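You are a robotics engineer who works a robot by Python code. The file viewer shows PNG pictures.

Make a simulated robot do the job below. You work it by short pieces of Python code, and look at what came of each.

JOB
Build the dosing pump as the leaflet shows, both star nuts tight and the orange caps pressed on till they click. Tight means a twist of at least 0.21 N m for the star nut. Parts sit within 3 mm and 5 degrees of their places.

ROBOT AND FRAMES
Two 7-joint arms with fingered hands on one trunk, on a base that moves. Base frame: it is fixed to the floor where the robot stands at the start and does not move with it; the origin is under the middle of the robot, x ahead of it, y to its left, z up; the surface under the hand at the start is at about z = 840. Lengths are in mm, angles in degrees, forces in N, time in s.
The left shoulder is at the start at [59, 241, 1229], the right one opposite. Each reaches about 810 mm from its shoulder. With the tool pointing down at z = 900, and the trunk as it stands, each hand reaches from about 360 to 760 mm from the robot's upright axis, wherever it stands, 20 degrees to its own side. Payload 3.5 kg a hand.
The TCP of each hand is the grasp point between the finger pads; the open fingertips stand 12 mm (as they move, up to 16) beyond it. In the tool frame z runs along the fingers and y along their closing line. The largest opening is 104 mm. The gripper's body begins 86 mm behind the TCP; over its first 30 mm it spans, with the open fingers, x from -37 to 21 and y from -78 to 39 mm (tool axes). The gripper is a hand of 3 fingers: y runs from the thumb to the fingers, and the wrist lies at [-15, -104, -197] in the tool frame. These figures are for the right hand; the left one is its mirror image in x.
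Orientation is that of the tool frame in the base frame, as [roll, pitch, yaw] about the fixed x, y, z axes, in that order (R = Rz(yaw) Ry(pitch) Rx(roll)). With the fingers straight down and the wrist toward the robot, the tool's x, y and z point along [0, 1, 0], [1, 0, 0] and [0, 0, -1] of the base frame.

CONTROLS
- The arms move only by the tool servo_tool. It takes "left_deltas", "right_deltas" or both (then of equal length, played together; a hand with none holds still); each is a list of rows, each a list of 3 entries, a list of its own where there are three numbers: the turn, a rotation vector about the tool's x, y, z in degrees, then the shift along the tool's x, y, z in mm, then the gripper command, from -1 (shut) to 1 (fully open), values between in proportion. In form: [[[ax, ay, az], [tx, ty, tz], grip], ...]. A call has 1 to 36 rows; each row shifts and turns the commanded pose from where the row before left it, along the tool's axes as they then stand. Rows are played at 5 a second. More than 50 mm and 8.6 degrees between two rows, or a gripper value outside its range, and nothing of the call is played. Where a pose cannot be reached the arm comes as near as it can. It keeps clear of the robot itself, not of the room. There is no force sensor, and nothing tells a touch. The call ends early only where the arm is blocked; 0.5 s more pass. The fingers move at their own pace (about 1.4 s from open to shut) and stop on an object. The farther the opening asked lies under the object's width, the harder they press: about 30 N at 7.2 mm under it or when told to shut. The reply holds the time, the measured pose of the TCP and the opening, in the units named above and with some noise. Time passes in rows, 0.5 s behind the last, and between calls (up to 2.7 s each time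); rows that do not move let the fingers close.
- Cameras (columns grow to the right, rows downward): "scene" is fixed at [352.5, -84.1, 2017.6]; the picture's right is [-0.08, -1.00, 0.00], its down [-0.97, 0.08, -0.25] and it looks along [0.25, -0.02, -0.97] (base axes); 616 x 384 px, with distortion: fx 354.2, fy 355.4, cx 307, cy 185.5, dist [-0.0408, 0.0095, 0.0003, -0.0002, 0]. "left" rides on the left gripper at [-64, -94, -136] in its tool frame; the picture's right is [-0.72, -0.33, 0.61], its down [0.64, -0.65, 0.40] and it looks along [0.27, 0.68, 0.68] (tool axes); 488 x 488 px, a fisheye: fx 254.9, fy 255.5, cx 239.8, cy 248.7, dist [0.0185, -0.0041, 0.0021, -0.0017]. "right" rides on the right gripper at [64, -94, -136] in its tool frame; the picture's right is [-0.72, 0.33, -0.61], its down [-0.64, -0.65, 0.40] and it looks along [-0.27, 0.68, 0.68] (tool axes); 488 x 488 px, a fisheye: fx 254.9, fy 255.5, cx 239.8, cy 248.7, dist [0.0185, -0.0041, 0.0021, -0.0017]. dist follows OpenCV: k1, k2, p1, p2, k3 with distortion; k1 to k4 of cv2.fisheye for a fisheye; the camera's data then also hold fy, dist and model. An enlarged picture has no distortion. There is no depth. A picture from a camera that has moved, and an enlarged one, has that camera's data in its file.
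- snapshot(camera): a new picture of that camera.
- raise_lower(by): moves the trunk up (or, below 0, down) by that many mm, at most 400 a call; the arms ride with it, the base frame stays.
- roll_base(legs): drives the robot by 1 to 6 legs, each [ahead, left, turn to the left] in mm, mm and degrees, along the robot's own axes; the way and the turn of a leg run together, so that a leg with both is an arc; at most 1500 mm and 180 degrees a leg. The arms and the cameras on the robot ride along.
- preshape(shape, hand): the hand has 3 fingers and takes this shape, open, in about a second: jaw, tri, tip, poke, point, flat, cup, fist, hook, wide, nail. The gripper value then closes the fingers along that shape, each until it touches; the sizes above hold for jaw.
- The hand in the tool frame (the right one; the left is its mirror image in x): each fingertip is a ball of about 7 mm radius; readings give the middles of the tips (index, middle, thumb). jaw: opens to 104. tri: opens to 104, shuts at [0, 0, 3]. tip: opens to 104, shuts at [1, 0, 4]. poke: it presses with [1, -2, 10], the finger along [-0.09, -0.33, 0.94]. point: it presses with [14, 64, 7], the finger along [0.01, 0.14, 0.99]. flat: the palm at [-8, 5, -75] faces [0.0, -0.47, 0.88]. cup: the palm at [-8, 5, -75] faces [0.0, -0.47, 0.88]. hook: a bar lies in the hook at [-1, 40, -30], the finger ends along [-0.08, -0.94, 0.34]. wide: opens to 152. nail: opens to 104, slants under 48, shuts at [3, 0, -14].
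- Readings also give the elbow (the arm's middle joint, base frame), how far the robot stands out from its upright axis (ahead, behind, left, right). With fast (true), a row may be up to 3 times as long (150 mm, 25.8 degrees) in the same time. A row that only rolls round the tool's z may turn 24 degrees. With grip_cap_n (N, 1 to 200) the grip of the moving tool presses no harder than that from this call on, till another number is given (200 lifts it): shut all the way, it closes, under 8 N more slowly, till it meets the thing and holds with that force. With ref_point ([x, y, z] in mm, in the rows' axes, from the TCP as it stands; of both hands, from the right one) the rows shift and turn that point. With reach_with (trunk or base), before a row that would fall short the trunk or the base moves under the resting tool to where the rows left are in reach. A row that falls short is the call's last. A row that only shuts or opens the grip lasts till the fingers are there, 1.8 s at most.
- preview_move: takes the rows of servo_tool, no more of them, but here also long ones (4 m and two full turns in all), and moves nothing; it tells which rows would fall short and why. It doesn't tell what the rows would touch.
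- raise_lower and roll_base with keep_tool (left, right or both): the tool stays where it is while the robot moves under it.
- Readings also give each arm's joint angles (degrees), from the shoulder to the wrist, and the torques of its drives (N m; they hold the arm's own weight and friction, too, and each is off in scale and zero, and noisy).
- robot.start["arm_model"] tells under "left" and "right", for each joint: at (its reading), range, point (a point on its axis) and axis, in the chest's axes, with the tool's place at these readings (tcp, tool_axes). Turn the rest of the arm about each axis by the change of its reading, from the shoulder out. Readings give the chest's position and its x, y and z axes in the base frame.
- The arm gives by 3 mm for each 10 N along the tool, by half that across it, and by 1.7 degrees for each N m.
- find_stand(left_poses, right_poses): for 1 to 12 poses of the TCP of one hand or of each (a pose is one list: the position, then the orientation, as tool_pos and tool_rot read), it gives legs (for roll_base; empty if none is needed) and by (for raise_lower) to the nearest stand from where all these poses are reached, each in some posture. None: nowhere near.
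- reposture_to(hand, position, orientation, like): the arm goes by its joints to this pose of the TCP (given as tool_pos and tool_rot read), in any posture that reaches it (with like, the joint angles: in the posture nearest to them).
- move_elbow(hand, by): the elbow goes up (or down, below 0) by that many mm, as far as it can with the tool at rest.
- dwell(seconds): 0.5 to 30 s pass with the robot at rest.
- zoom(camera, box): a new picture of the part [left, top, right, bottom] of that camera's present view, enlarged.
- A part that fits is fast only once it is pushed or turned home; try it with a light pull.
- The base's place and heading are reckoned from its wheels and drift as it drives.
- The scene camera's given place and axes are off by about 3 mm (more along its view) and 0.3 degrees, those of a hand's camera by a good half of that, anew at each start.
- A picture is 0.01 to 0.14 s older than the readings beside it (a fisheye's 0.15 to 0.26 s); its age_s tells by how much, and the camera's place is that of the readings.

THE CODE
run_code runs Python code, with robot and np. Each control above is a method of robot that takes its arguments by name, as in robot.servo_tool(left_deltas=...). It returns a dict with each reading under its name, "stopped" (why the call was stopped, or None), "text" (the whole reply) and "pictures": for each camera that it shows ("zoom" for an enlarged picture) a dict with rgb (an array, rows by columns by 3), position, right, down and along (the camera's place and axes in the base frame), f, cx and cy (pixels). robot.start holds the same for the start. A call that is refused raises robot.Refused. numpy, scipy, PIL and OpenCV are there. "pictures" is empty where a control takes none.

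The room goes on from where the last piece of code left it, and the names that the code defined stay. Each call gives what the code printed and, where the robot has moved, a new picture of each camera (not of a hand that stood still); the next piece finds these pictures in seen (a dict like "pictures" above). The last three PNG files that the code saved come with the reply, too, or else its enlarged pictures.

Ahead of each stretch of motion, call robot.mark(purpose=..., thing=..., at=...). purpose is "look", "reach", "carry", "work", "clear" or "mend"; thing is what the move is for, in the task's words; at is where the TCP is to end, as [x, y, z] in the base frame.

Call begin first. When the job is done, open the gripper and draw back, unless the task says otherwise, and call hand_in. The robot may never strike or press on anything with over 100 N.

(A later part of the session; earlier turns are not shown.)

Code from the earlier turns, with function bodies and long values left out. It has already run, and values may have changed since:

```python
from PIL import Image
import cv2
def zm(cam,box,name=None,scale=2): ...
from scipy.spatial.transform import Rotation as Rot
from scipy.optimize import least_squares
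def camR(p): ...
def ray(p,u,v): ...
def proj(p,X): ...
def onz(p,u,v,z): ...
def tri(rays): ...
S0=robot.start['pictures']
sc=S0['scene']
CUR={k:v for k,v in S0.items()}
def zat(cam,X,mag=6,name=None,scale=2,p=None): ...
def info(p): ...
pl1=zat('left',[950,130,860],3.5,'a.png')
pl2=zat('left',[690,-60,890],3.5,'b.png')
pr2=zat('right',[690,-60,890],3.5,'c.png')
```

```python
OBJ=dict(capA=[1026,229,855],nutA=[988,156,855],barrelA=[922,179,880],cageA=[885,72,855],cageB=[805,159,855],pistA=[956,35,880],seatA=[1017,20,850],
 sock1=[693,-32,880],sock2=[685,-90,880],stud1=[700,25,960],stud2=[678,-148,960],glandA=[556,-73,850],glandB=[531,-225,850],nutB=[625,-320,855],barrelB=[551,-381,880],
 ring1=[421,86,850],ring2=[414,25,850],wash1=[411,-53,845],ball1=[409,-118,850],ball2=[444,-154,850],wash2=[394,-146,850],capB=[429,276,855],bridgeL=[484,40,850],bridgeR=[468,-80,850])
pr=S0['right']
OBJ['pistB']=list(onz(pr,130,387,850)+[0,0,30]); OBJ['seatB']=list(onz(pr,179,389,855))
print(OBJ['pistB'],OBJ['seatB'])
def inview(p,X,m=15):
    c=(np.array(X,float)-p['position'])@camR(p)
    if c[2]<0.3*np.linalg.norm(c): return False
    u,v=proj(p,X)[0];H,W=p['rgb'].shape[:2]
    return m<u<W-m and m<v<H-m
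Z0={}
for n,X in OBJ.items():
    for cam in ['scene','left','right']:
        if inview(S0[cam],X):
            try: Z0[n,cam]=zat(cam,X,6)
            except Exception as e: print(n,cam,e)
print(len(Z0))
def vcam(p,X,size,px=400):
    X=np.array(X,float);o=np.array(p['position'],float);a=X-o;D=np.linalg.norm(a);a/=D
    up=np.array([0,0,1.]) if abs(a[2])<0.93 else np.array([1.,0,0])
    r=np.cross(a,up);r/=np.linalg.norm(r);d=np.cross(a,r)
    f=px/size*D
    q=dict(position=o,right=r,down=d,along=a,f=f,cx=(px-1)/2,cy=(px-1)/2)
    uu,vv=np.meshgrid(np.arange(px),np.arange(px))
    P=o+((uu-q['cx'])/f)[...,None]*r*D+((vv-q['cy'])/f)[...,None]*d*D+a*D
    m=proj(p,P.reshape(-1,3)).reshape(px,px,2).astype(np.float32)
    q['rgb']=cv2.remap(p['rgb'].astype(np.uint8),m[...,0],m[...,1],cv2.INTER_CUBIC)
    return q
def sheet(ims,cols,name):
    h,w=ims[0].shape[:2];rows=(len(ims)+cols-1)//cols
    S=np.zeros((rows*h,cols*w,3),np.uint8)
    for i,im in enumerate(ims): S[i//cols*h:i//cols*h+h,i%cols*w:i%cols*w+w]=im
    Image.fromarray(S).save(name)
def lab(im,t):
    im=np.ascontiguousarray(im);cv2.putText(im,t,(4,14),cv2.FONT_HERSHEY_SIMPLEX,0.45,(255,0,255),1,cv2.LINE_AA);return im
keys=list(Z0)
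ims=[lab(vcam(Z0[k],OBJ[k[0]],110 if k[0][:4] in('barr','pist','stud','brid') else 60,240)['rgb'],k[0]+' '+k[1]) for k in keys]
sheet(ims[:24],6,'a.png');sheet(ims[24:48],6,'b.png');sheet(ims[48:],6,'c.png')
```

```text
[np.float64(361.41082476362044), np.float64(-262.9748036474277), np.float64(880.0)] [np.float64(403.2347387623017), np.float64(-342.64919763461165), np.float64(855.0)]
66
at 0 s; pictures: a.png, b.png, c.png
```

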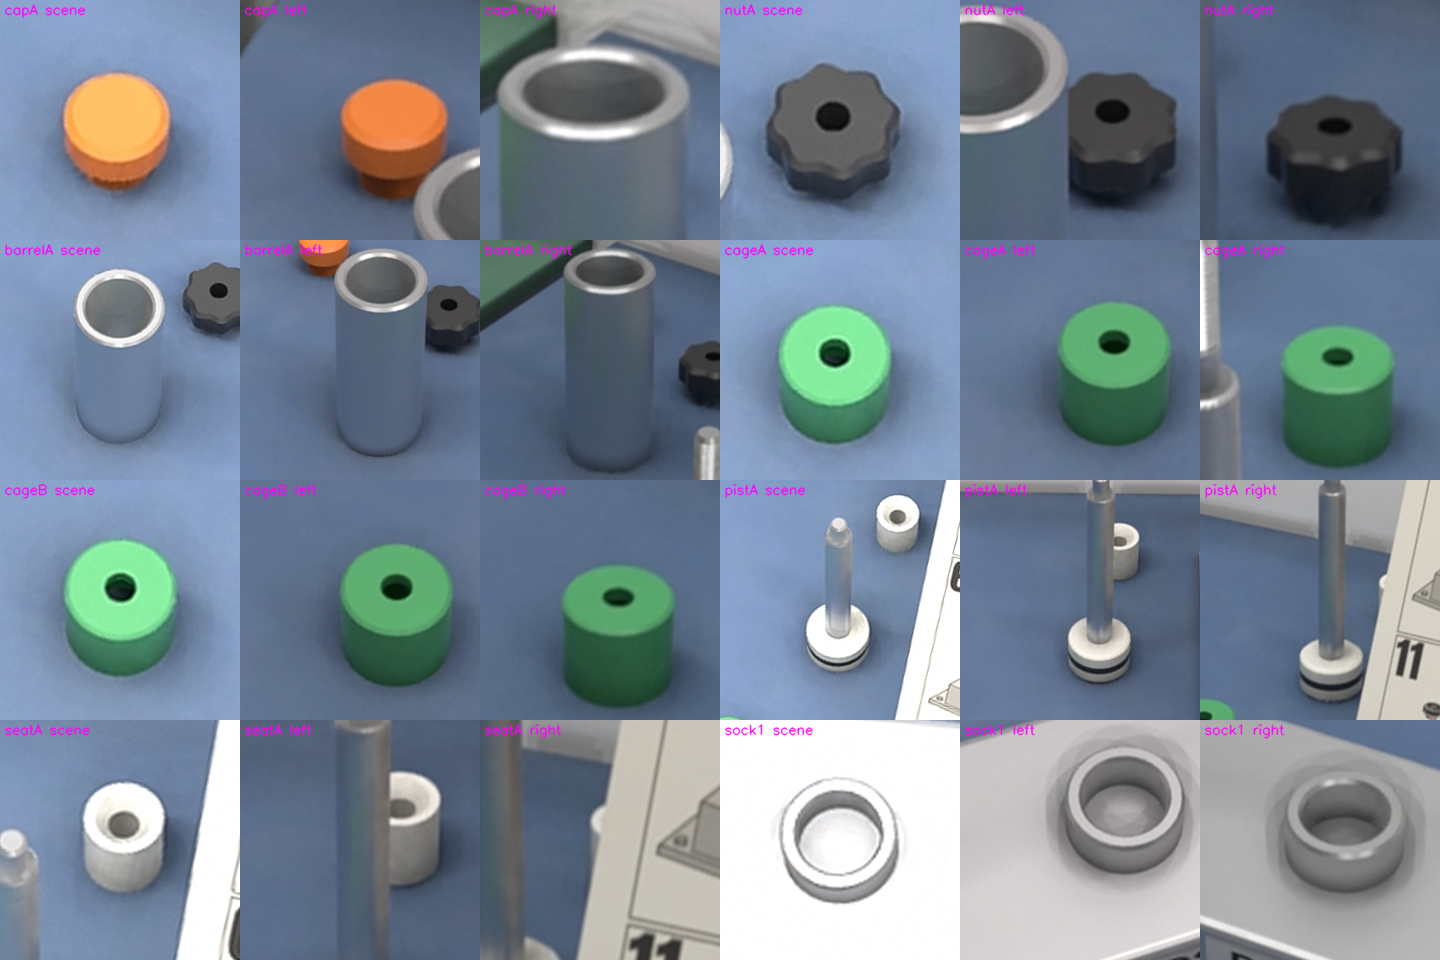

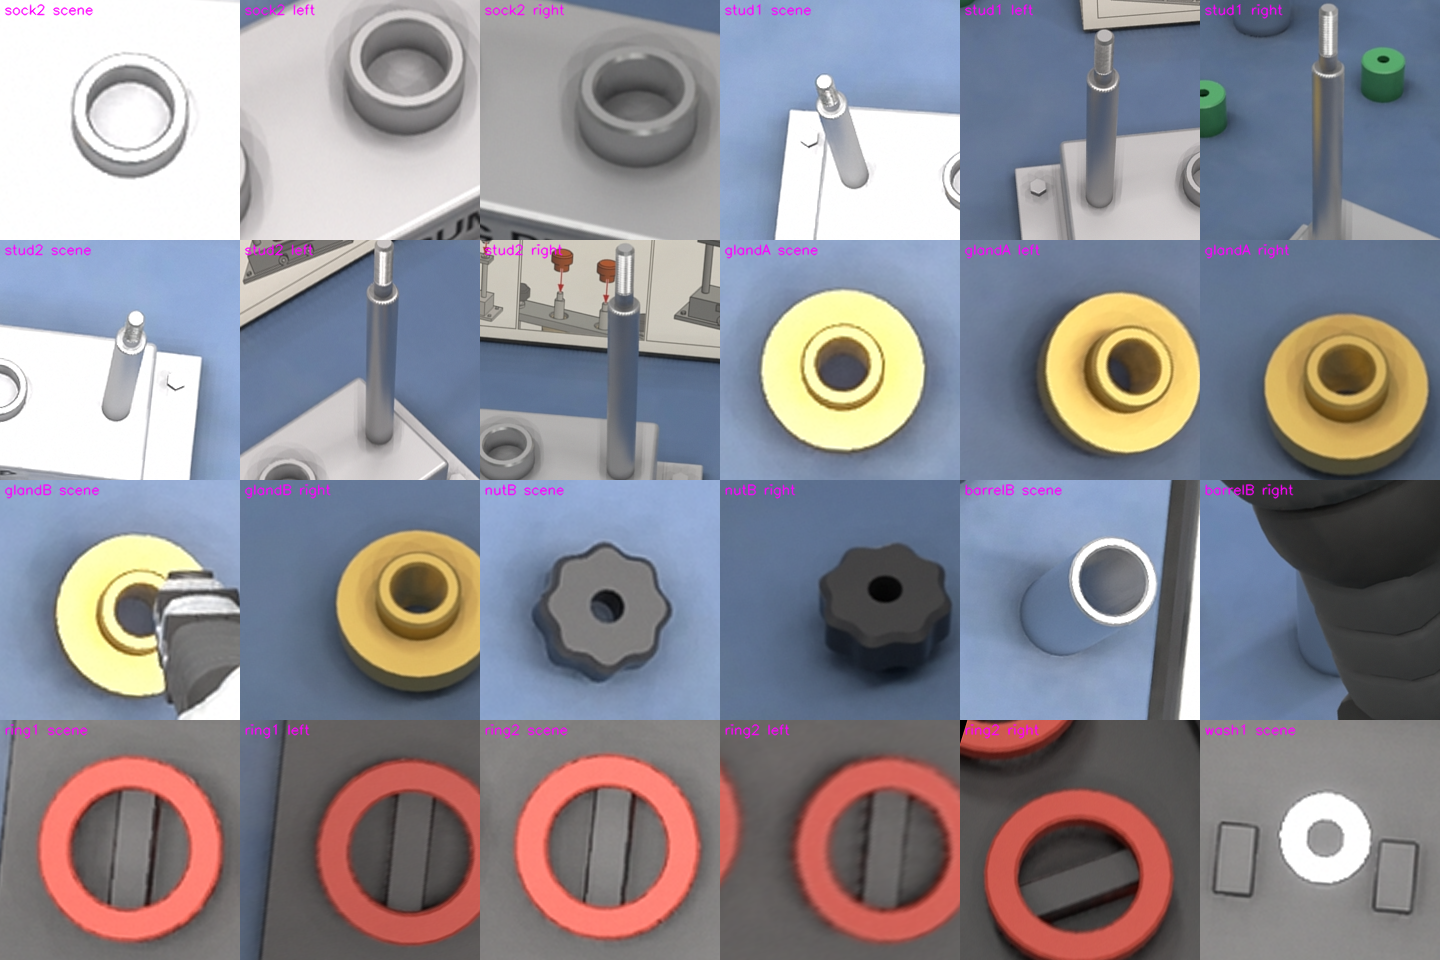

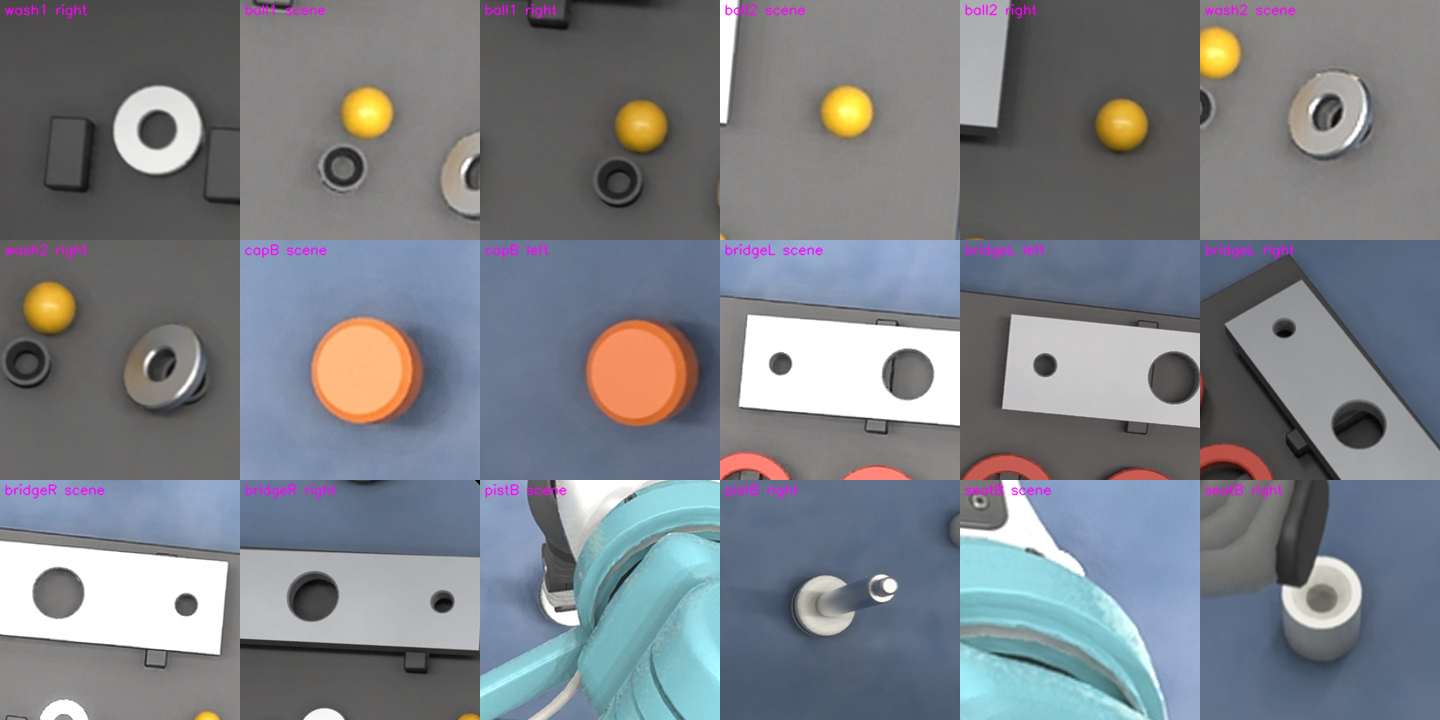

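```python
for i in range(4):
    r=robot.snapshot(camera='right')
    p=r['pictures']['right']
    print([k for k in r.keys()])
    print(p['position'],p['right']*100,p['along']*100,r.get('right_tool_pos'),r.get('right_tool_rot'))
print(r['text'])
print(repr(p['right']),p['right'][0], p['rgb'].dtype)
print([m for m in dir(robot) if not m.startswith('_')])
```

```text
['stopped', 'text', 'taken', 'pictures']
[ 325.9 -150.4 1300.4] [ 32.6  -71.93  61.34] [ 68.35 -26.89 -67.86] None None
['stopped', 'text', 'taken', 'pictures']
[ 325.9 -150.4 1300.4] [ 32.6  -71.93  61.34] [ 68.35 -26.89 -67.86] None None
['stopped', 'text', 'taken', 'pictures']
[ 325.9 -150.4 1300.4] [ 32.6  -71.93  61.34] [ 68.35 -26.89 -67.86] None None
['stopped', 'text', 'taken', 'pictures']
[ 325.9 -150.4 1300.4] [ 32.6  -71.93  61.34] [ 68.35 -26.89 -67.86] None None
taken
array([ 0.33, -0.72,  0.61]) 0.326 uint8
['Refused', 'start']
at 0 s; pictures: none, as the robot has not moved
```

```python
from scipy.ndimage import map_coordinates, gaussian_filter
def samp(img,uv):
    return np.stack([map_coordinates(img[...,c],[uv[...,1],uv[...,0]],order=1,mode='nearest') for c in range(img.shape[2])],-1)
def basis(n):
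    n=np.array(n,float);n/=np.linalg.norm(n)
    a=np.array([1.,0,0]) if abs(n[0])<0.9 else np.array([0,1.,0])
    e1=a-n*(a@n);e1/=np.linalg.norm(e1);return e1,np.cross(n,e1),n
def circ(C,R,n=(0,0,1),N=72,th=None):
    e1,e2,_=basis(n)
    if th is None: th=np.linspace(0,2*np.pi,N,endpoint=False)
    return np.array(C,float)+R*(np.cos(th)[:,None]*e1+np.sin(th)[:,None]*e2)
def fimg(p):
    if '_f' not in p: p['_f']=np.sqrt(gaussian_filter(p['rgb'].astype(np.float32),(0.7,0.7,0))+4)*16
    return p['_f']
def arcs(p,C,arc,N,n=(0,0,1)):
    # arc relative to the direction toward the camera: 0 = near side
    e1,e2,_=basis(n);d=np.array(p['position'])-np.array(C);a0=np.arctan2(d@e2,d@e1)
    if arc is None: return np.linspace(0,2*np.pi,N,endpoint=False)
    if np.ndim(arc)==1: arc=[arc]
    return np.concatenate([a0+np.radians(np.linspace(a,b,max(6,int(N*(b-a)/360)))) for a,b in arc])
def hough(p,C,Rs,rng=10,step=0.4,arc=None,n=(0,0,1)):
    img=fimg(p);e1,e2,_=basis(n);g=np.arange(-rng,rng+1e-6,step)
    th=arcs(p,C,arc,48,n);U=np.cos(th)[:,None]*e1+np.sin(th)[:,None]*e2
    dx,dy=np.meshgrid(g,g);Cs=np.array(C,float)+dx.reshape(-1,1)*e1+dy.reshape(-1,1)*e2
    sc=0
    for R in np.atleast_1d(Rs):
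        a=samp(img,proj(p,(Cs[:,None]+(R-0.6)*U).reshape(-1,3)));b=samp(img,proj(p,(Cs[:,None]+(R+0.6)*U).reshape(-1,3)))
        sc=sc+np.sqrt(np.linalg.norm(a-b,axis=1)).reshape(len(Cs),-1).mean(1)
    return Cs[np.argmax(sc)]
def edges(p,C,R,s=1.2,arc=None,n=(0,0,1),N=72,pol=0,thr=0.25):
    img=fimg(p);e1,e2,_=basis(n);th=arcs(p,C,arc,N,n);U=np.cos(th)[:,None]*e1+np.sin(th)[:,None]*e2
    rr=np.linspace(R-s,R+s,41);P=np.array(C,float)+U[:,None]*rr[None,:,None]
    uv=proj(p,P.reshape(-1,3)).reshape(len(th),41,2);V=samp(img,uv)
    G=np.gradient(gaussian_filter(V,(0,1.5,0),mode='nearest'),axis=1)
    g=np.linalg.norm(G,axis=2) if pol==0 else pol*G.sum(2)
    k=np.argmax(g[:,2:-2],1)+2;gm=g[np.arange(len(th)),k]
    H,W=img.shape[:2];pts=uv[np.arange(len(th)),k]
    ok=(k>2)&(k<38)&(gm>thr*np.median(gm))&(pts[:,0]>1)&(pts[:,0]<W-2)&(pts[:,1]>1)&(pts[:,1]<H-2)
    return pts[ok]
def rays(p,uv):
    if p.get('model'): return np.array([ray(p,u,v)[1] for u,v in uv])
    d=np.c_[(uv[:,0]-p['cx'])/p['f'],(uv[:,1]-p['cy'])/p.get('fy',p['f']),np.ones(len(uv))]@camR(p).T
    return d/np.linalg.norm(d,axis=1)[:,None]
def fitc(p,C,R,s=1.2,arc=None,n=(0,0,1),pol=0,fixR=False,it=3):
    C=np.array(C,float);e1,e2,n=basis(n)
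    for i in range(it):
        uv=edges(p,C,R,s if i==0 else min(s,0.8),arc,n,pol=pol)
        d=rays(p,uv);o=np.array(p['position']);P=o+d*(((C-o)@n)/(d@n))[:,None]-C
        x,y=P@e1,P@e2
        f=lambda q:np.hypot(x-q[0],y-q[1])-(R if fixR else q[2])
        r=least_squares(f,[0,0,R],loss='cauchy',f_scale=0.15)
        C=C+r.x[0]*e1+r.x[1]*e2
        if not fixR:R=r.x[2]
    res=f(r.x);good=np.abs(res)<0.4
    return dict(C=C,R=R,uv=uv[good],rms=float(np.sqrt(np.mean(res[good]**2))),n=int(good.sum()),N=len(res))
def draw(q,C,R,col=(255,0,255),n=(0,0,1),N=24):
    im=q['rgb']=np.ascontiguousarray(q['rgb'])
    for u,v in proj(q,circ(C,R,n,N)):
        if abs(u)<1e4 and abs(v)<1e4: cv2.circle(im,(int(round(u*16)),int(round(v*16))),12,col,-1,cv2.LINE_AA,4)
F=[('cageA',[885,72,862],3.9,'slr'),('cageB',[805,159,862],3.9,'slr'),('sock1',[693,-32,888],11,'slr'),('sock2',[685,-90,888],11,'slr'),
('glandA',[556,-73,858],6.6,'slr'),('barrelA',[915,174,925],20,'slr'),('ring1',[421,86,850],22.8,'sl'),('ring2',[414,25,850],22.8,'sr'),('nutA',[988,156,858],4.2,'slr'),('nutB',[625,-320,858],4.2,'sr'),
('bridgeL',[484,60,852],5.2,'slr'),('bridgeR',[464,-108,852],5.2,'sr'),('wash1',[411,-53,845],11.2,'sr'),('capB',[429,276,858],13.2,'sl'),('glandB',[531,-225,850],20,'sr')]
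CN=dict(s='scene',l='left',r='right')
OBS={};ims=[]
for n,C,R,cs in F:
    for c in cs:
        p=Z0[n,CN[c]]
        C1=hough(p,C,[R] if R>5.5 or n[:2]=='br' else [R],rng=13,step=0.5)
        try:
            f=fitc(p,C1,R)
        except Exception as e: print(n,c,'fail');continue
        OBS[n,c]=f;print(n,c,f['C'],round(f['R'],2),round(f['rms'],2),f['n'],f['N'])
        q=vcam(p,f['C'],60,200);draw(q,f['C'],f['R']);ims.append(lab(q['rgb'],n+c))
sheet(ims,8,'a.png')
```

```text
cageA s [883.18  72.88 862.  ] 3.72 0.12 72 72
cageA l [884.81  63.47 862.  ] 3.7 0.12 72 72
cageA r [879.09  64.95 862.  ] 3.55 0.19 61 72
cageB s [805.3  159.02 862.  ] 3.73 0.11 71 72
cageB l [806.03 149.9  862.  ] 3.73 0.1 72 72
cageB r [800.86 150.92 862.  ] 3.53 0.2 63 72
sock1 s [692.26 -32.   888.  ] 11.16 0.09 70 72
sock1 l [695.43 -45.62 888.  ] 11.51 0.07 72 72
sock1 r [697.03 -37.16 888.  ] 11.46 0.11 65 66
sock2 s [685.64 -92.49 888.  ] 11.16 0.09 71 71
sock2 l [ 681.38 -100.99  888.  ] 11.95 0.18 44 68
sock2 r [690.41 -98.79 888.  ] 11.44 0.1 66 66
glandA s [553.51 -73.77 858.  ] 6.86 0.08 72 72
glandA l [553.54 -84.71 858.  ] 7.07 0.1 72 72
glandA r [551.53 -81.43 858.  ] 7.09 0.07 72 72
barrelA s [923.28 179.62 925.  ] 19.79 0.19 59 71
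barrelA l [928.97 171.   925.  ] 20.5 0.14 71 72
barrelA r [926.   176.43 925.  ] 20.45 0.19 50 72
ring1 s [418.82  83.53 850.  ] 22.71 0.19 64 72
ring1 l [417.89  73.54 850.  ] 22.76 0.17 64 72
ring2 s [412.29  23.29 850.  ] 22.55 0.16 64 72
ring2 r [409.45  16.56 850.  ] 23.35 0.13 63 72
nutA s [986.63 157.32 858.  ] 4.06 0.11 72 72
nutA l [989.02 147.9  858.  ] 4.06 0.14 71 72
nutA r [982.33 149.43 858.  ] 3.78 0.22 46 72
nutB s [ 622.57 -321.2   858.  ] 4.16 0.1 72 72
nutB r [ 620.39 -330.38  858.  ] 4.07 0.07 72 72
bridgeL s [482.35  67.25 852.  ] 5.15 0.1 72 72
bridgeL l [481.48  56.   852.  ] 5.26 0.11 72 72
bridgeL r [481.4   62.97 852.  ] 5.2 0.14 71 72
bridgeR s [ 465.51 -110.3   852.  ] 5.15 0.09 72 72
bridgeR r [ 464.92 -117.81  852.  ] 5.25 0.11 65 72
wash1 s [411.49 -54.36 845.  ] 11.24 0.1 72 72
wash1 r [408.18 -62.52 845.  ] 11.18 0.08 72 72
capB s [426.26 274.59 858.  ] 13.14 0.08 72 72
capB l [426.04 265.35 858.  ] 13.12 0.09 72 72
glandB s [ 527.3  -229.41  850.  ] 20.3 0.1 52 56
glandB r [ 525.4  -238.38  850.  ] 20.33 0.07 72 72
at 0 s; pictures: a.png
```

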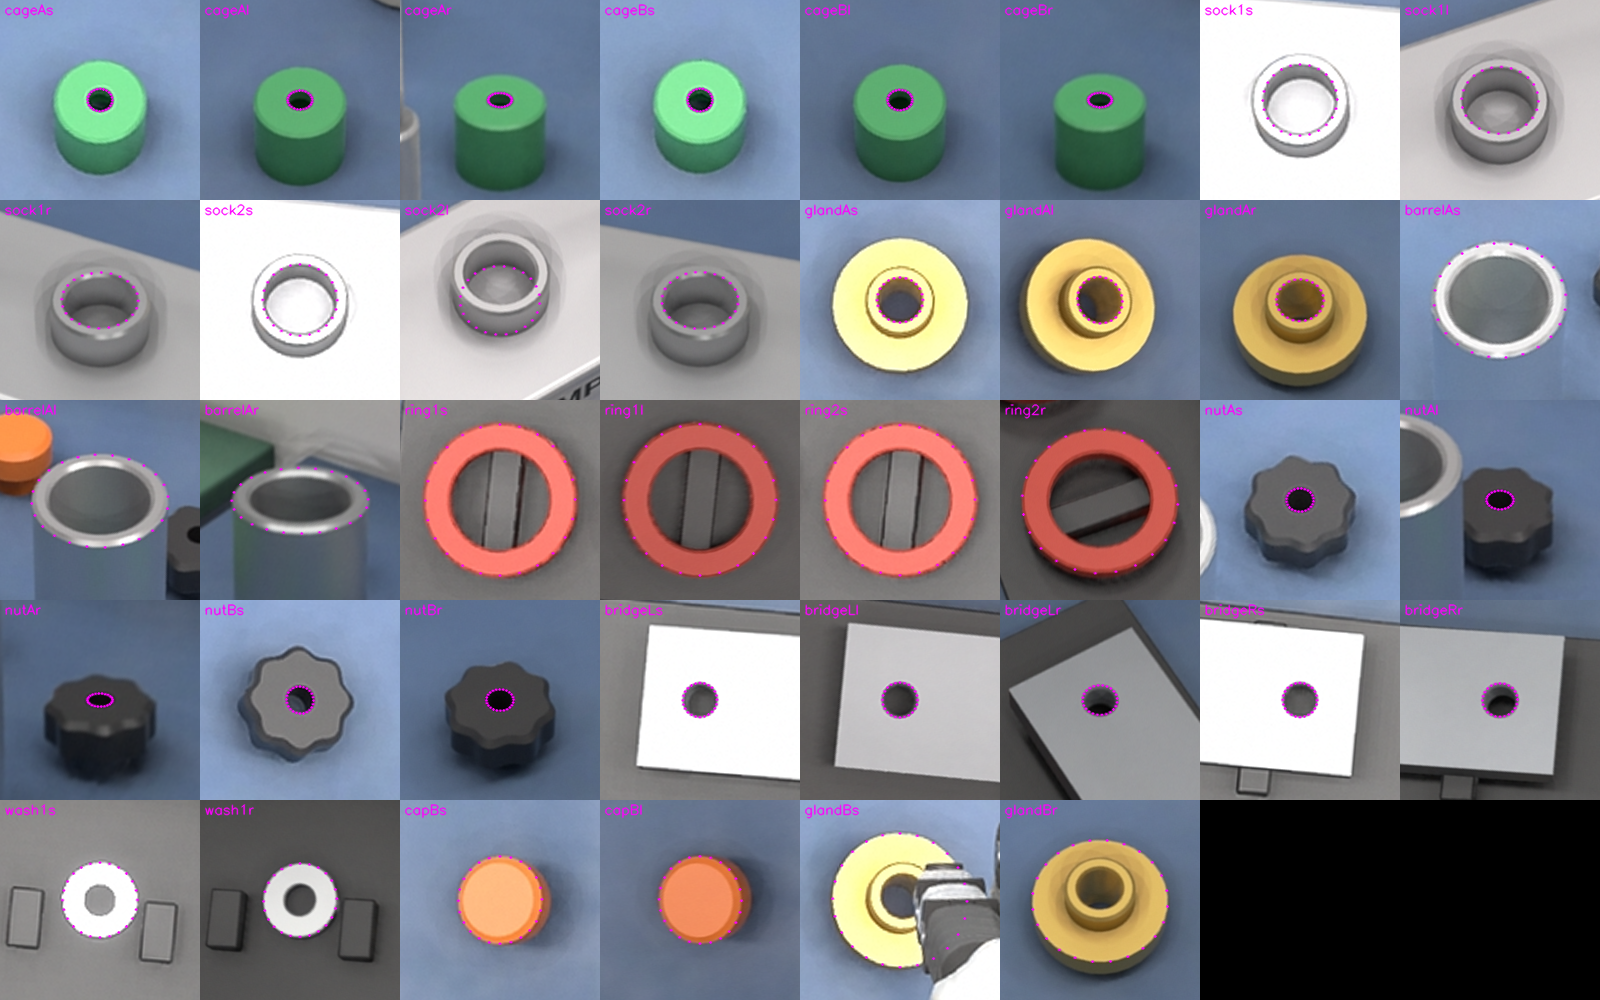

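```python
OBS['sock2','l']=fitc(Z0['sock2','left'],[688.8,-107,888],11.5);print({k:v for k,v in OBS['sock2','l'].items() if k!='uv'})
BA=[]  # dict(cam,pos,R,d(cam frame),name,pose id,sig)
def addobs(name,cam,p,C,sig=0.15,pid=None):
    o=np.array(p.get('position0',p['position']),float);R0=p.get('R0',camR(p))
    d=camR(p).T@(np.array(C)-p['position']);d/=np.linalg.norm(d)
    pid=pid or (cam,)+tuple(np.round(o,1))
    BA[:]=[b for b in BA if not(b['name']==name and b['pid']==pid)]
    BA.append(dict(cam=cam,o=o,R=R0,d=d,name=name,pid=pid,sig=sig,X=np.array(C)))
for (n,c),f in OBS.items(): addobs(n,CN[c],Z0[n,CN[c]],f['C'],0.5 if n[:4] in('ring','barr') else 0.2)
CORR={c:np.zeros(6) for c in ['scene','left','right']};PTS={};PC={}
PRI=dict(scene=[3,3,5,.3,.3,.3],left=[1.8,1.8,2.5,.18,.18,.18],right=[1.8,1.8,2.5,.18,.18,.18])
PN=np.array([.3,.3,.3,.05,.05,.05])
EXTRA=[]
def bundle(verbose=True):
    names=sorted({b['name'] for b in BA});names=[n for n in names if sum(b['name']==n for b in BA)>1 or n in KNOWNZ]
    B=[b for b in BA if b['name'] in names]
    pids=sorted({b['pid'] for b in B if b['cam']!='scene'},key=str);cams=['scene','left','right']
    ni=np.array([names.index(b['name']) for b in B]);ci=np.array([cams.index(b['cam']) for b in B]);pi=np.array([pids.index(b['pid']) if b['cam']!='scene' else len(pids) for b in B])
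    O=np.array([b['o'] for b in B]);RR=np.array([b['R'] for b in B]);D=np.array([b['d'] for b in B]);sg=np.array([b['sig'] for b in B])
    X0=np.array([PTS.get(n,np.mean([b['X'] for b in B if b['name']==n],0)) for n in names])
    x0=np.r_[np.concatenate([CORR[c] for c in cams]),np.concatenate([PC.get(p,np.zeros(6)) for p in pids]),X0.ravel()]
    pr=np.concatenate([PRI[c] for c in cams]);npid=len(pids)
    def res(x,full=False):
        cc=x[:18].reshape(3,6);pc=np.r_[x[18:18+6*npid].reshape(-1,6),np.zeros((1,6))];X=x[18+6*npid:].reshape(-1,3)
        t=cc[ci]+pc[pi]
        o=O+np.einsum('nij,nj->ni',RR,t[:,:3]);d=np.einsum('nij,nj->ni',RR,Rot.from_rotvec(np.radians(t[:,3:])).apply(D))
        e=np.cross(X[ni]-o,d)
        if full:return e
        ex=[(X[names.index(n)][2]-z)/s for n,(z,s) in KNOWNZ.items() if n in names]
        P=dict(zip(names,X))
        for f in EXTRA:
            try: ex+=list(np.atleast_1d(f(P)))
            except KeyError: pass
        return np.r_[(e/sg[:,None]).ravel(),x[:18]/pr,(pc[:-1]/PN).ravel(),ex]
    r=least_squares(res,x0,loss='soft_l1',f_scale=2.0,x_scale='jac')
    x=r.x;cov=np.linalg.pinv(r.jac.T@r.jac);sd=np.sqrt(np.diag(cov))
    for i,c in enumerate(cams):
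        CORR[c]=x[6*i:6*i+6]
        if verbose:print(c,CORR[c],sd[6*i:6*i+6])
    for i,p in enumerate(pids):PC[p]=x[18+6*i:24+6*i]
    e=np.linalg.norm(res(x,True),axis=1)
    for i,n in enumerate(names):
        k=18+6*npid+3*i;PTS[n]=x[k:k+3]
        if verbose is True or (verbose and n in verbose):print(n,PTS[n],sd[k:k+3],e[ni==i])
KNOWNZ={}
bundle()
```

```text
{'C': array([ 688.85, -107.4 ,  888.  ]), 'R': np.float64(11.490200696267744), 'rms': 0.08388468082023706, 'n': 72, 'N': 72}
scene [ 2.22  0.22 -0.79 -0.04  0.3  -0.1 ] [2.38 2.46 4.19 0.15 0.14 0.12]
left [ 0.08  0.45 -0.19 -0.13  0.06  0.03] [1.44 1.42 1.79 0.15 0.13 0.13]
right [-0.16 -0.75  0.33  0.06  0.12  0.07] [1.42 1.56 1.76 0.14 0.15 0.13]
barrelA [915.92 169.42 934.17] [4.32 2.49 4.11] [0.21 0.17 0.17]
bridgeL [479.01  57.08 865.24] [1.99 1.8  3.86] [0.02 0.04 0.02]
bridgeR [ 462.42 -118.48  866.27] [1.97 1.76 4.02] [0.07 0.07]
cageA [879.85  64.22 864.44] [4.05 2.13 4.43] [0.05 0.05 0.  ]
cageB [802.06 150.09 864.1 ] [3.56 2.33 4.37] [0.08 0.04 0.06]
capB [424.17 265.36 859.15] [2.01 2.67 4.67] [0.01 0.01]
glandA [550.67 -82.16 864.02] [2.2  1.74 3.91] [0.08 0.03 0.06]
glandB [ 524.9  -237.26  855.54] [2.18 2.14 4.08] [0.08 0.07]
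nutA [982.24 148.06 861.2 ] [4.87 2.54 4.73] [0.07 0.05 0.02]
nutB [ 620.5  -329.34  861.05] [2.58 2.59 4.08] [0.02 0.02]
ring1 [416.57  74.03 856.71] [1.93 1.87 5.25] [0.02 0.02]
ring2 [410.06  14.09 857.76] [1.93 1.83 4.52] [0.02 0.02]
sock1 [685.94 -40.93 903.17] [2.75 1.76 3.75] [0.11 0.06 0.15]
sock2 [ 679.45 -100.55  903.33] [2.72 1.79 3.74] [0.03 0.03 0.02]
wash1 [409.45 -62.97 849.14] [1.9  1.72 4.18] [0.03 0.03]
at 0 s; pictures: none, as the robot has not moved
```

```python
def cor(p,cam,usepc=True):
    q=dict(p);o=np.array(p.get('position0',p['position']),float);R0=p.get('R0',camR(p))
    pid=(cam,)+tuple(np.round(o,1))
    t=CORR[cam]+(PC.get(pid,0) if usepc else 0)
    R=R0@Rot.from_rotvec(np.radians(t[3:])).as_matrix()
    q.update(position0=o,R0=R0,position=o+R0@t[:3],right=R[:,0],down=R[:,1],along=R[:,2],cam=cam)
    return q
def prof(p,C,z0,z1,rad,ppm=6):
    # picture resampled on the vertical plane through C that faces the camera; ticks in mm
    C=np.array(C,float);d=C-p['position'];d[2]=0;d/=np.linalg.norm(d);r=np.array([d[1],-d[0],0])
    xs=np.arange(-rad,rad,1/ppm);zs=np.arange(z1,z0,-1/ppm)
    P=np.array([C[0],C[1],0])+xs[None,:,None]*r+zs[:,None,None]*np.array([0,0,1.])
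    m=proj(p,P.reshape(-1,3)).reshape(len(zs),len(xs),2).astype(np.float32)
    im=cv2.remap(p['rgb'],m[...,0],m[...,1],cv2.INTER_CUBIC)
    for z in range(int(np.ceil(z0/5)*5),int(z1),5):
        v=int((z1-z)*ppm);cv2.line(im,(0,v),(10 if z%10 else 18,v),(255,0,255),1)
        if z%10==0:cv2.putText(im,str(z),(20,v+4),cv2.FONT_HERSHEY_SIMPLEX,0.4,(255,0,255),1,cv2.LINE_AA)
    for x in range(-int(rad//5)*5,int(rad),5):
        u=int((x+rad)*ppm);cv2.line(im,(u,0),(u,16 if x==0 else 8),(255,0,255),1)
    return im
def pad(ims):
    H=max(i.shape[0] for i in ims);return np.concatenate([np.pad(i,((0,H-i.shape[0]),(0,0),(0,0))) for i in ims],1)
def Z(n,c):return cor(Z0[n,c],c)
# stud tops and piston tops
def pickv(n,c,X,size,px,u,v):
    q=vcam(Z0[n,c],X,size,px);o,d=ray(q,u,v);P=o+d*np.linalg.norm(np.array(X)-o);return P
for n,picks in dict(stud1=dict(scene=(104,81),left=(144,35),right=(128,8)),stud2=dict(scene=(135,78),right=(145,8)),pistA=dict(scene=(118,44))).items():
    for c,(u,v) in picks.items():
        P=pickv(n,c,OBJ[n],110,240,u,v);addobs(n+'top',c,Z0[n,c],P,0.4)
for c,pp,(u,v) in [('left',pl1,(538,208)),('right',pr2,(804,79))]:
    o,d=ray(pp,(u-.5)/2,(v-.5)/2);addobs('pistAtop',c,pp,o+d*600,0.4)
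o,d=ray(pl2,(637-.5)/2,(117-.5)/2);addobs('stud2top','left',pl2,o+d*500,0.4)
bundle(['stud1top','stud2top','pistAtop'])
Image.fromarray(pad([prof(Z('barrelA','right'),PTS['barrelA'],810,960,32),prof(Z('pistA','right'),PTS['pistAtop'],810,960,32),prof(Z('cageB','right'),PTS['cageB'],815,890,28),prof(Z('nutA','right'),PTS['nutA'],815,890,28)])).save('a.png')
Image.fromarray(pad([prof(Z('stud1','right'),PTS['stud1top'],870,1030,25),prof(Z('sock1','right'),PTS['sock1'],860,930,28),prof(Z('glandA','right'),PTS['glandA'],800,900,28),prof(cor(pl1,'left'),[1020,220,860],810,900,35)])).save('b.png')
```

```text
scene [ 3.28  0.82 -0.27 -0.01  0.26 -0.08] [2.18 2.31 4.13 0.14 0.13 0.12]
left [-0.15  0.74 -0.12 -0.12  0.09 -0.01] [1.43 1.4  1.78 0.14 0.13 0.13]
right [ 0.07 -0.96  0.62  0.02  0.09  0.08] [1.37 1.58 1.74 0.13 0.13 0.13]
pistAtop [950.84  27.09 952.87] [4.39 2.05 3.8 ] [0.67 1.07 0.54]
stud1top [ 692.79   16.77 1029.94] [2.66 1.67 2.96] [0.06 0.06 0.  ]
stud2top [ 673.53 -158.4  1030.  ] [2.57 1.78 2.94] [0.26 0.15 0.14]
at 0 s; pictures: a.png, b.png
```

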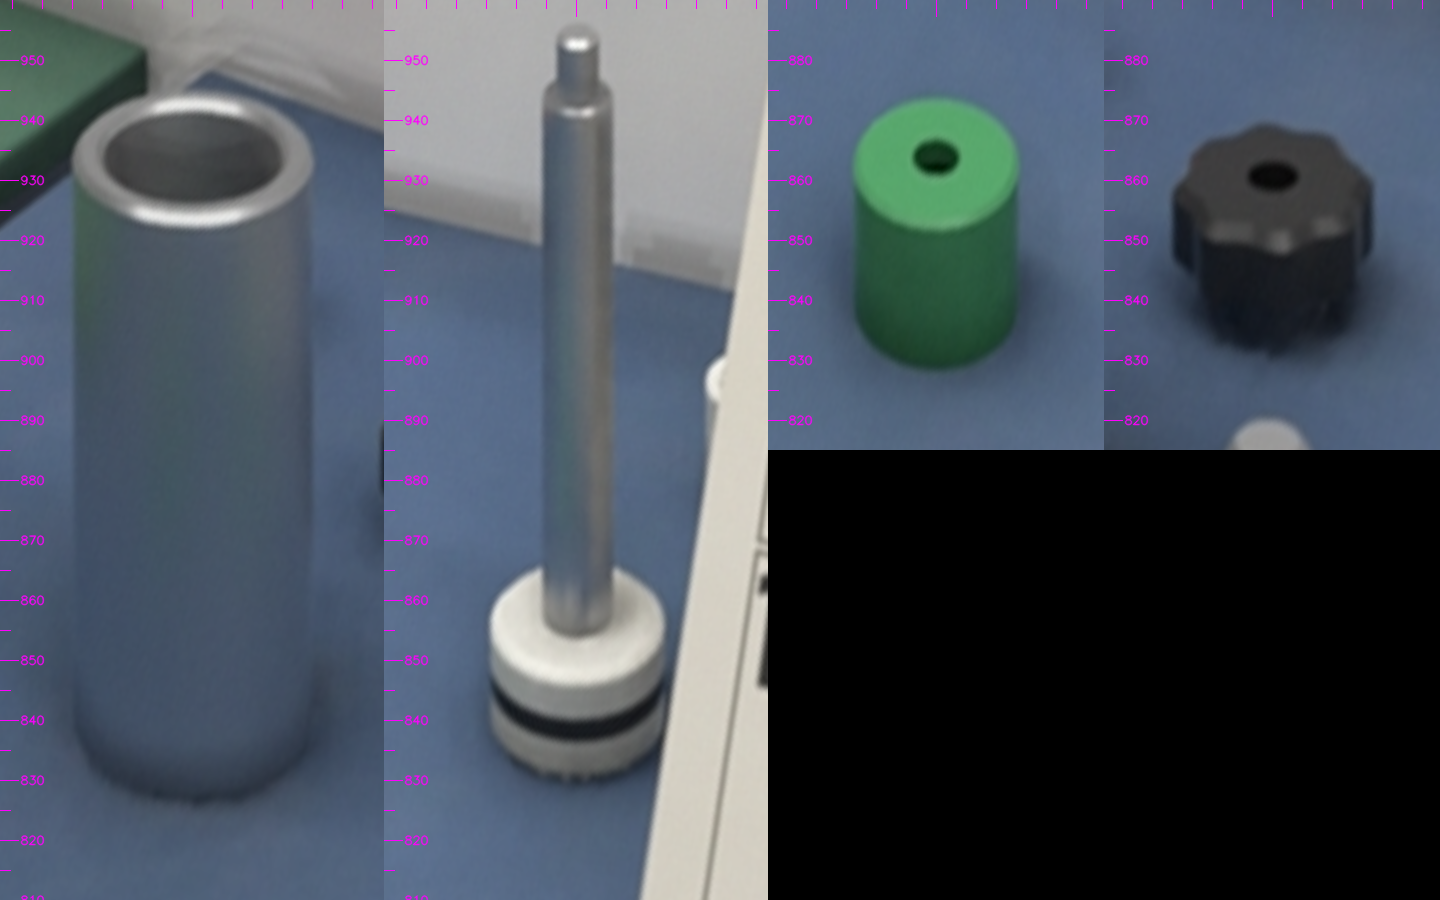

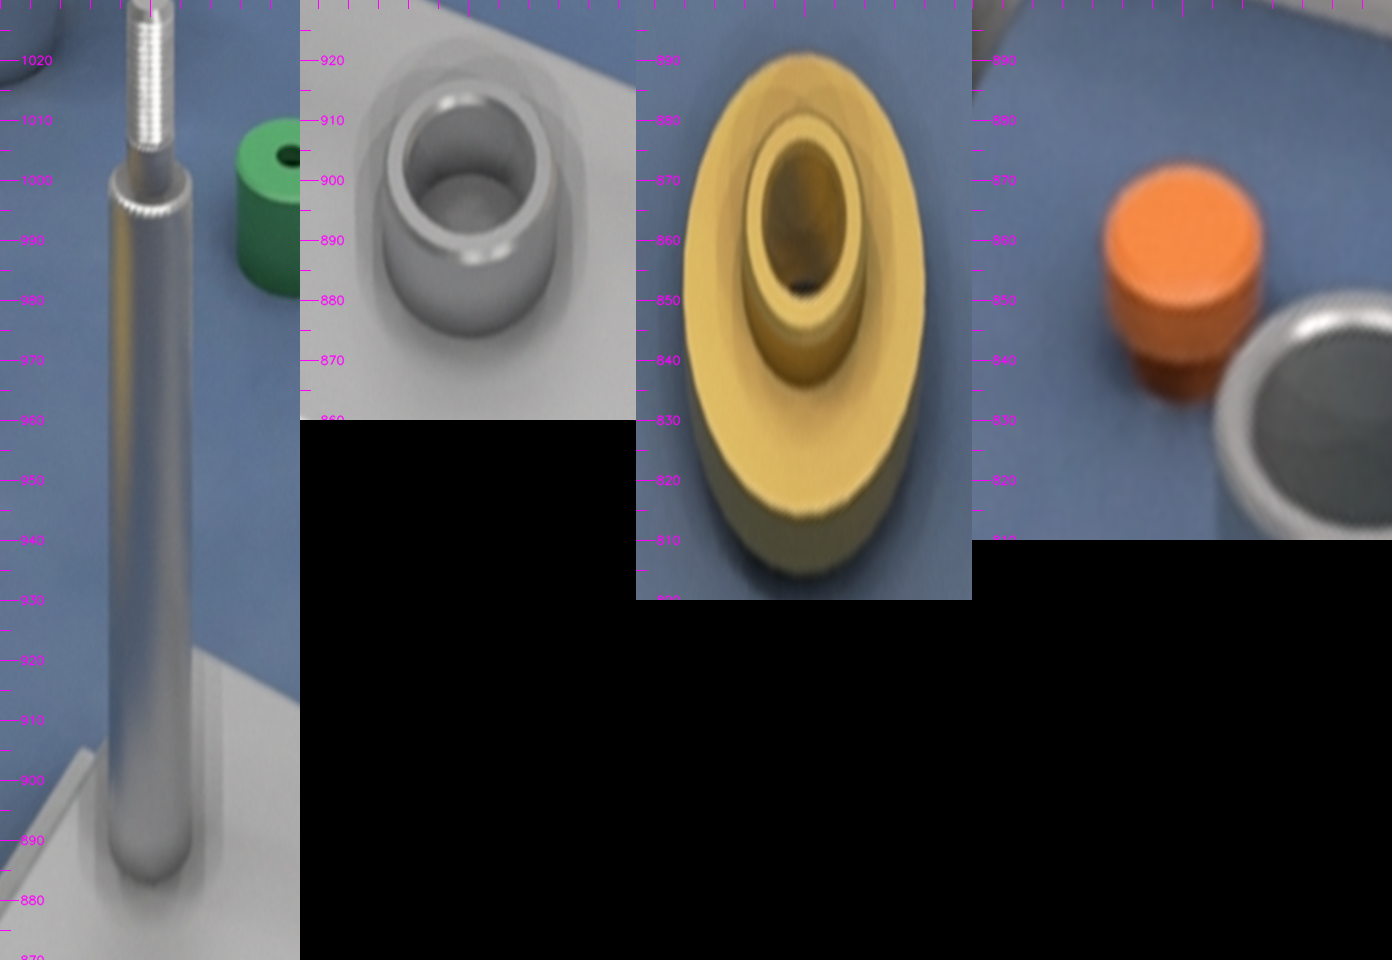

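```python
pa=zm('scene',[250,50,420,160],'a.png')
pb=zm('left',[262,85,372,215],'b.png')
pc_=zm('right',[150,70,290,210],'c.png')
```

```text
at 0 s; pictures: a.png, b.png, c.png
```

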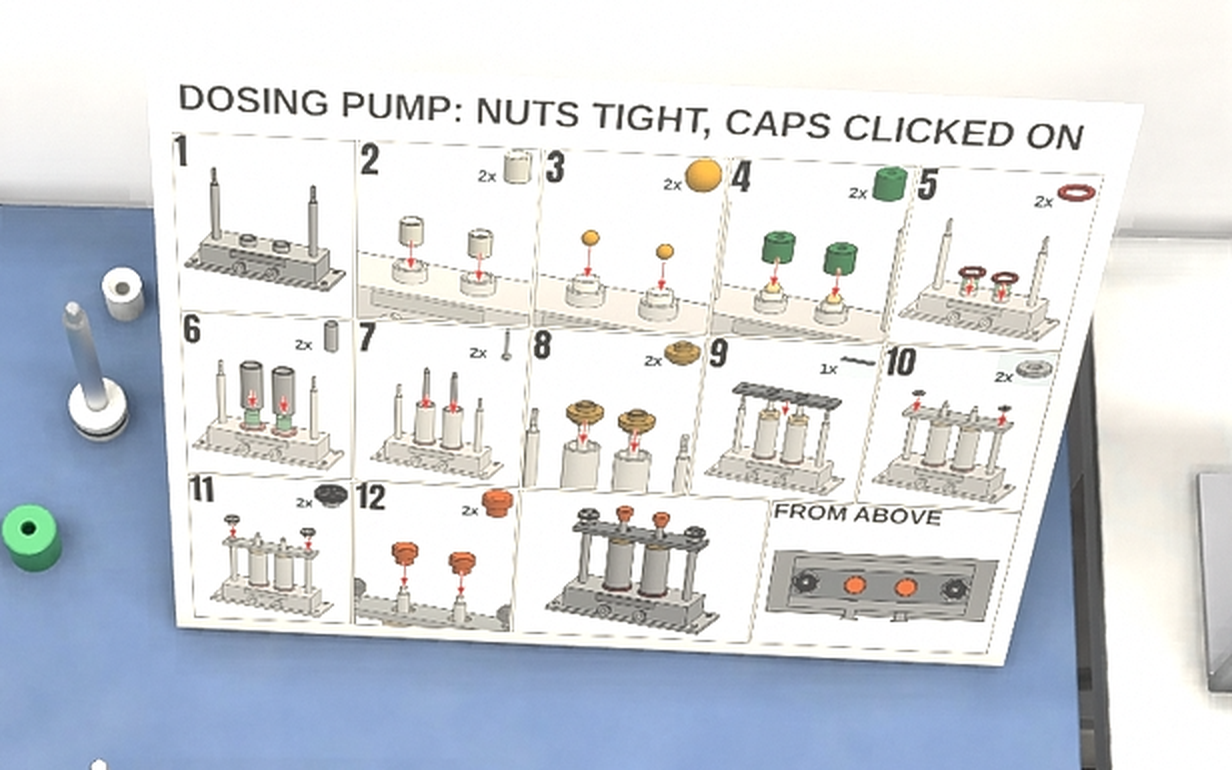

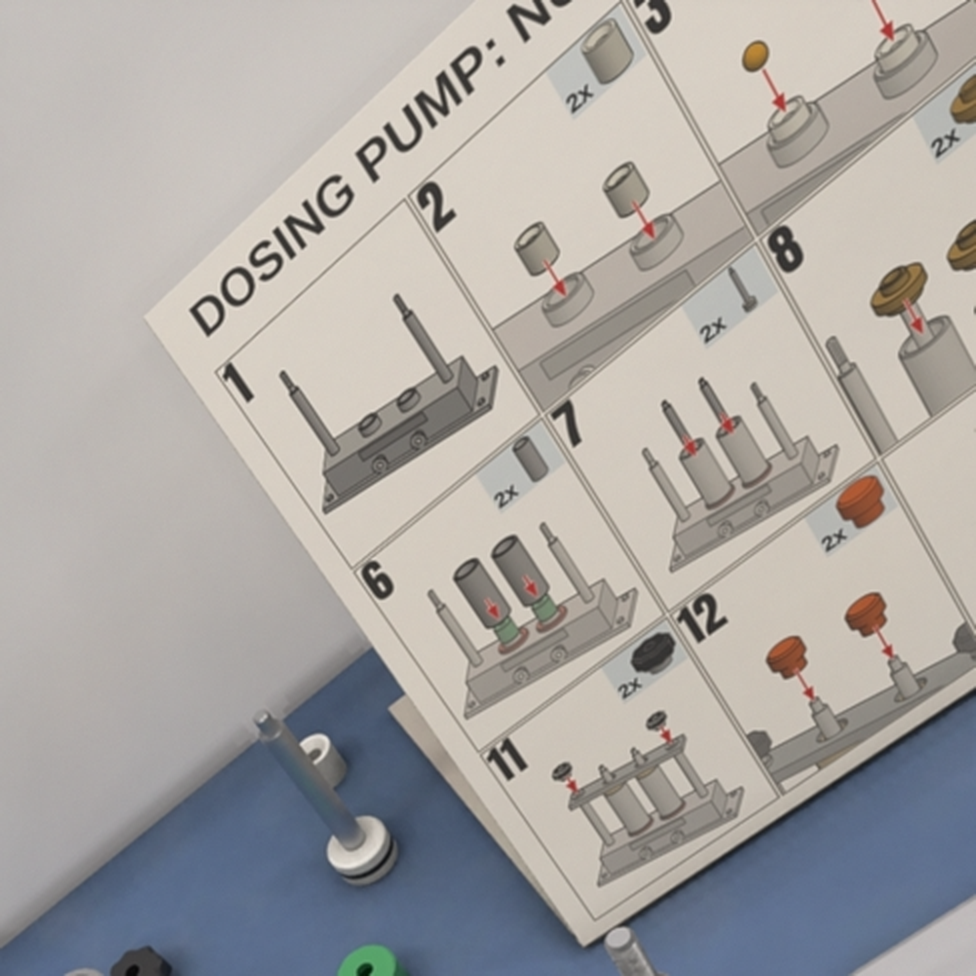

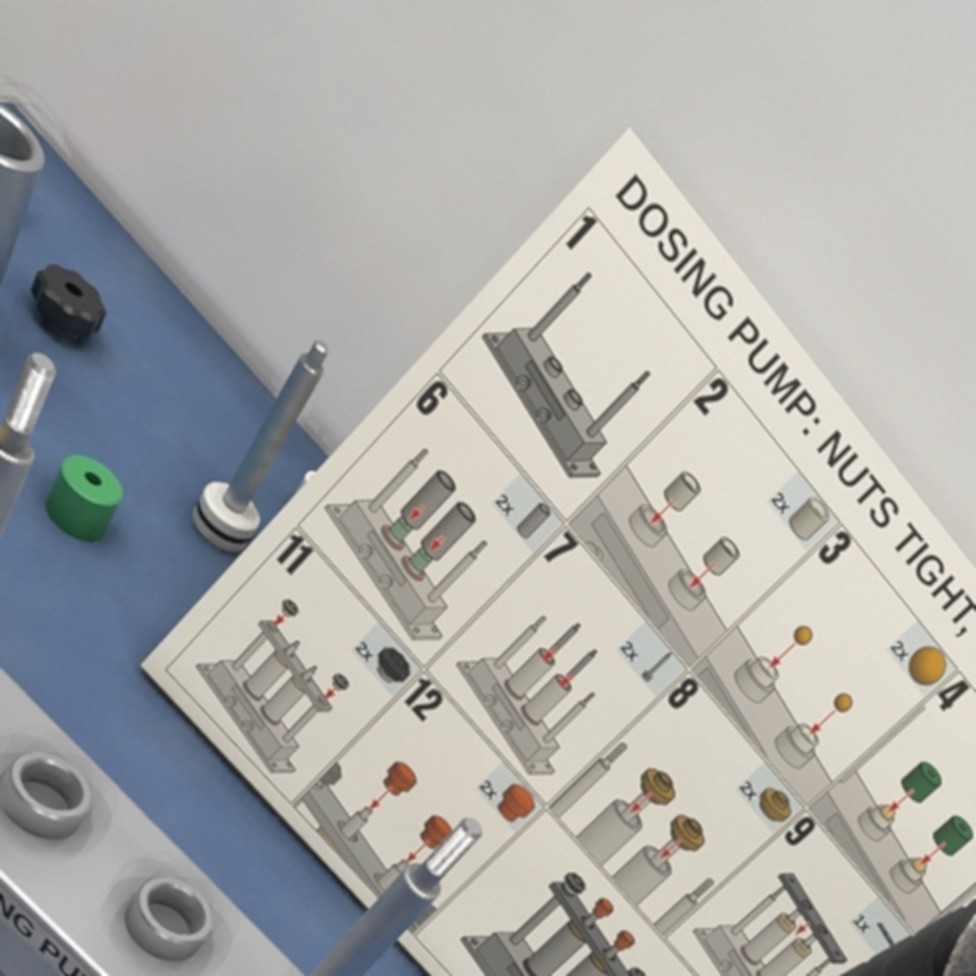

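```python
def r2(p,c,u,v): return ray(cor(p,c),(u-.5)/2,(v-.5)/2)
def z2(p,c,u,v,z): return onz(cor(p,c),(u-.5)/2,(v-.5)/2,z)
print('top-left',tri([r2(pb,'left',145,318),r2(pc_,'right',630,128),r2(pa,'scene',149,68)]))
print('bot-left',tri([r2(pb,'left',584,945),r2(pc_,'right',141,665),r2(pa,'scene',177,627)]))
print('back-left',z2(pb,'left',388,709,840))
print('bot-right',z2(pa,'scene',1004,665,843),'top right',z2(pa,'scene',1143,103,1110))
print('far edge',z2(pa,'scene',5,206,840),z2(pb,'left',5,945,840),z2(pb,'left',365,650,840))
csc=cor(sc,'scene')
for u,v in [(195,78),(170,284),(412,289),(403,112),(243,231),(243,271),(335,274),(336,234),(199,187),(239,187),(239,220),(199,219)]: print((u,v),onz(csc,u,v,840))
p=Z('seatA','scene');C=hough(p,[1011,12,860],[10],8,0.4);f=fitc(p,C,10,arc=(90,270),fixR=True);print(C,f['C'],f['R'])
q=vcam(p,C,40,400);draw(q,C,10)
p2=Z('seatB','right');C2=hough(p2,[403,-342,860],[10],8,0.4);print(C2)
q2=vcam(p2,C2,40,400);draw(q2,C2,10);draw(q2,C2-[0,0,20],10,(0,255,0));draw(q,C-[0,0,20],10,(0,255,0))
p3=Z('capA','scene');C3=hough(p3,[1020,220,859],[13.1],8,0.4);print(C3)
q3=vcam(p3,C3,40,400);draw(q3,C3,13.1)
p4=Z('wash1','right');q4=vcam(p4,PTS['wash1'],40,400)
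sheet([q['rgb'],q2['rgb'],q3['rgb'],q4['rgb']],4,'a.png')
def Rdown(yaw=0,tilt=0):
    # yaw: heading of the tool's y (thumb->fingers) from base x; tilt>0: fingers point away from the robot
    R0=np.array([[0,1,0],[1,0,0],[0,0,-1.]]).T
    return Rot.from_euler('z',yaw,degrees=True).as_matrix()@Rot.from_euler('y',-tilt,degrees=True).as_matrix()@R0
def rpy(R): return [float(a) for a in Rot.from_matrix(R).as_euler('xyz',degrees=True)]
def fromrpy(a): return Rot.from_euler('xyz',a,degrees=True).as_matrix()
def pose(P,R): return [float(a) for a in P]+rpy(R)
print(rpy(Rdown()))
for nm,kw in dict(seatA=dict(left_poses=[pose([1011,12,855],Rdown(-60))]),capA=dict(left_poses=[pose([1020,220,855],Rdown(0))]),sock=dict(left_poses=[pose([686,-41,910],Rdown(0))],right_poses=[pose([680,-100,910],Rdown(0))]),seatB=dict(right_poses=[pose([403,-342,855],Rdown(0)),pose([409,-125,855],Rdown(0))])).items():
    try:
        r=robot.find_stand(**kw);print(nm,r['text'])
    except Exception as e: print(nm,e)
```

```text
top-left (array([ 975.6 ,  -26.33, 1105.76]), [0.8375293422512027, 0.5127558150654736, 0.5450598027972641])
bot-left (array([828.42,  -7.09, 846.19]), [0.49874377018168403, 0.3388046364256889, 0.24013505676453448])
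back-left [1022.75  -32.    840.  ]
bot-right [ 776.53 -425.19  843.  ] top right [ 923.97 -441.1  1110.  ]
far edge [1078.63   72.29  840.  ] [1093.43  201.18  840.  ] [1068.52  -47.47  840.  ]
(195, 78) [1098.69  269.03  840.  ]
(170, 284) [361.35 349.53 840.  ]
(412, 289) [ 284.9 -426.6  840. ]
(403, 112) [ 900.8  -487.78  840.  ]
(243, 231) [514.08 107.88 840.  ]
(243, 271) [384.7  112.59 840.  ]
(335, 274) [ 352.05 -183.76  840.  ]
(336, 234) [ 480.1  -199.62  840.  ]
(199, 187) [676.37 253.77 840.  ]
(239, 187) [665.65 116.35 840.  ]
(239, 220) [551.89 119.96 840.  ]
(199, 219) [565.56 254.21 840.  ]
[1015.4   10.8  860. ] [1015.58   10.63  860.  ] 10
[ 404.2 -342.4  860. ]
[1021.2  220.   859. ]
[180.0, 0.0, 90.0]
seatA legs: [[225.0, 0.0, 0.0], [0.0, 0.0, -60.0]]
by: 0.0
capA legs: [[225.0, 75.0, 0.0], [0.0, 0.0, -60.0]]
by: 0.0
sock legs: [[75.0, -75.0, 0.0]]
by: -100.0
seatB legs: []
by: 0.0
at 0 s; pictures: scene, a.png
```

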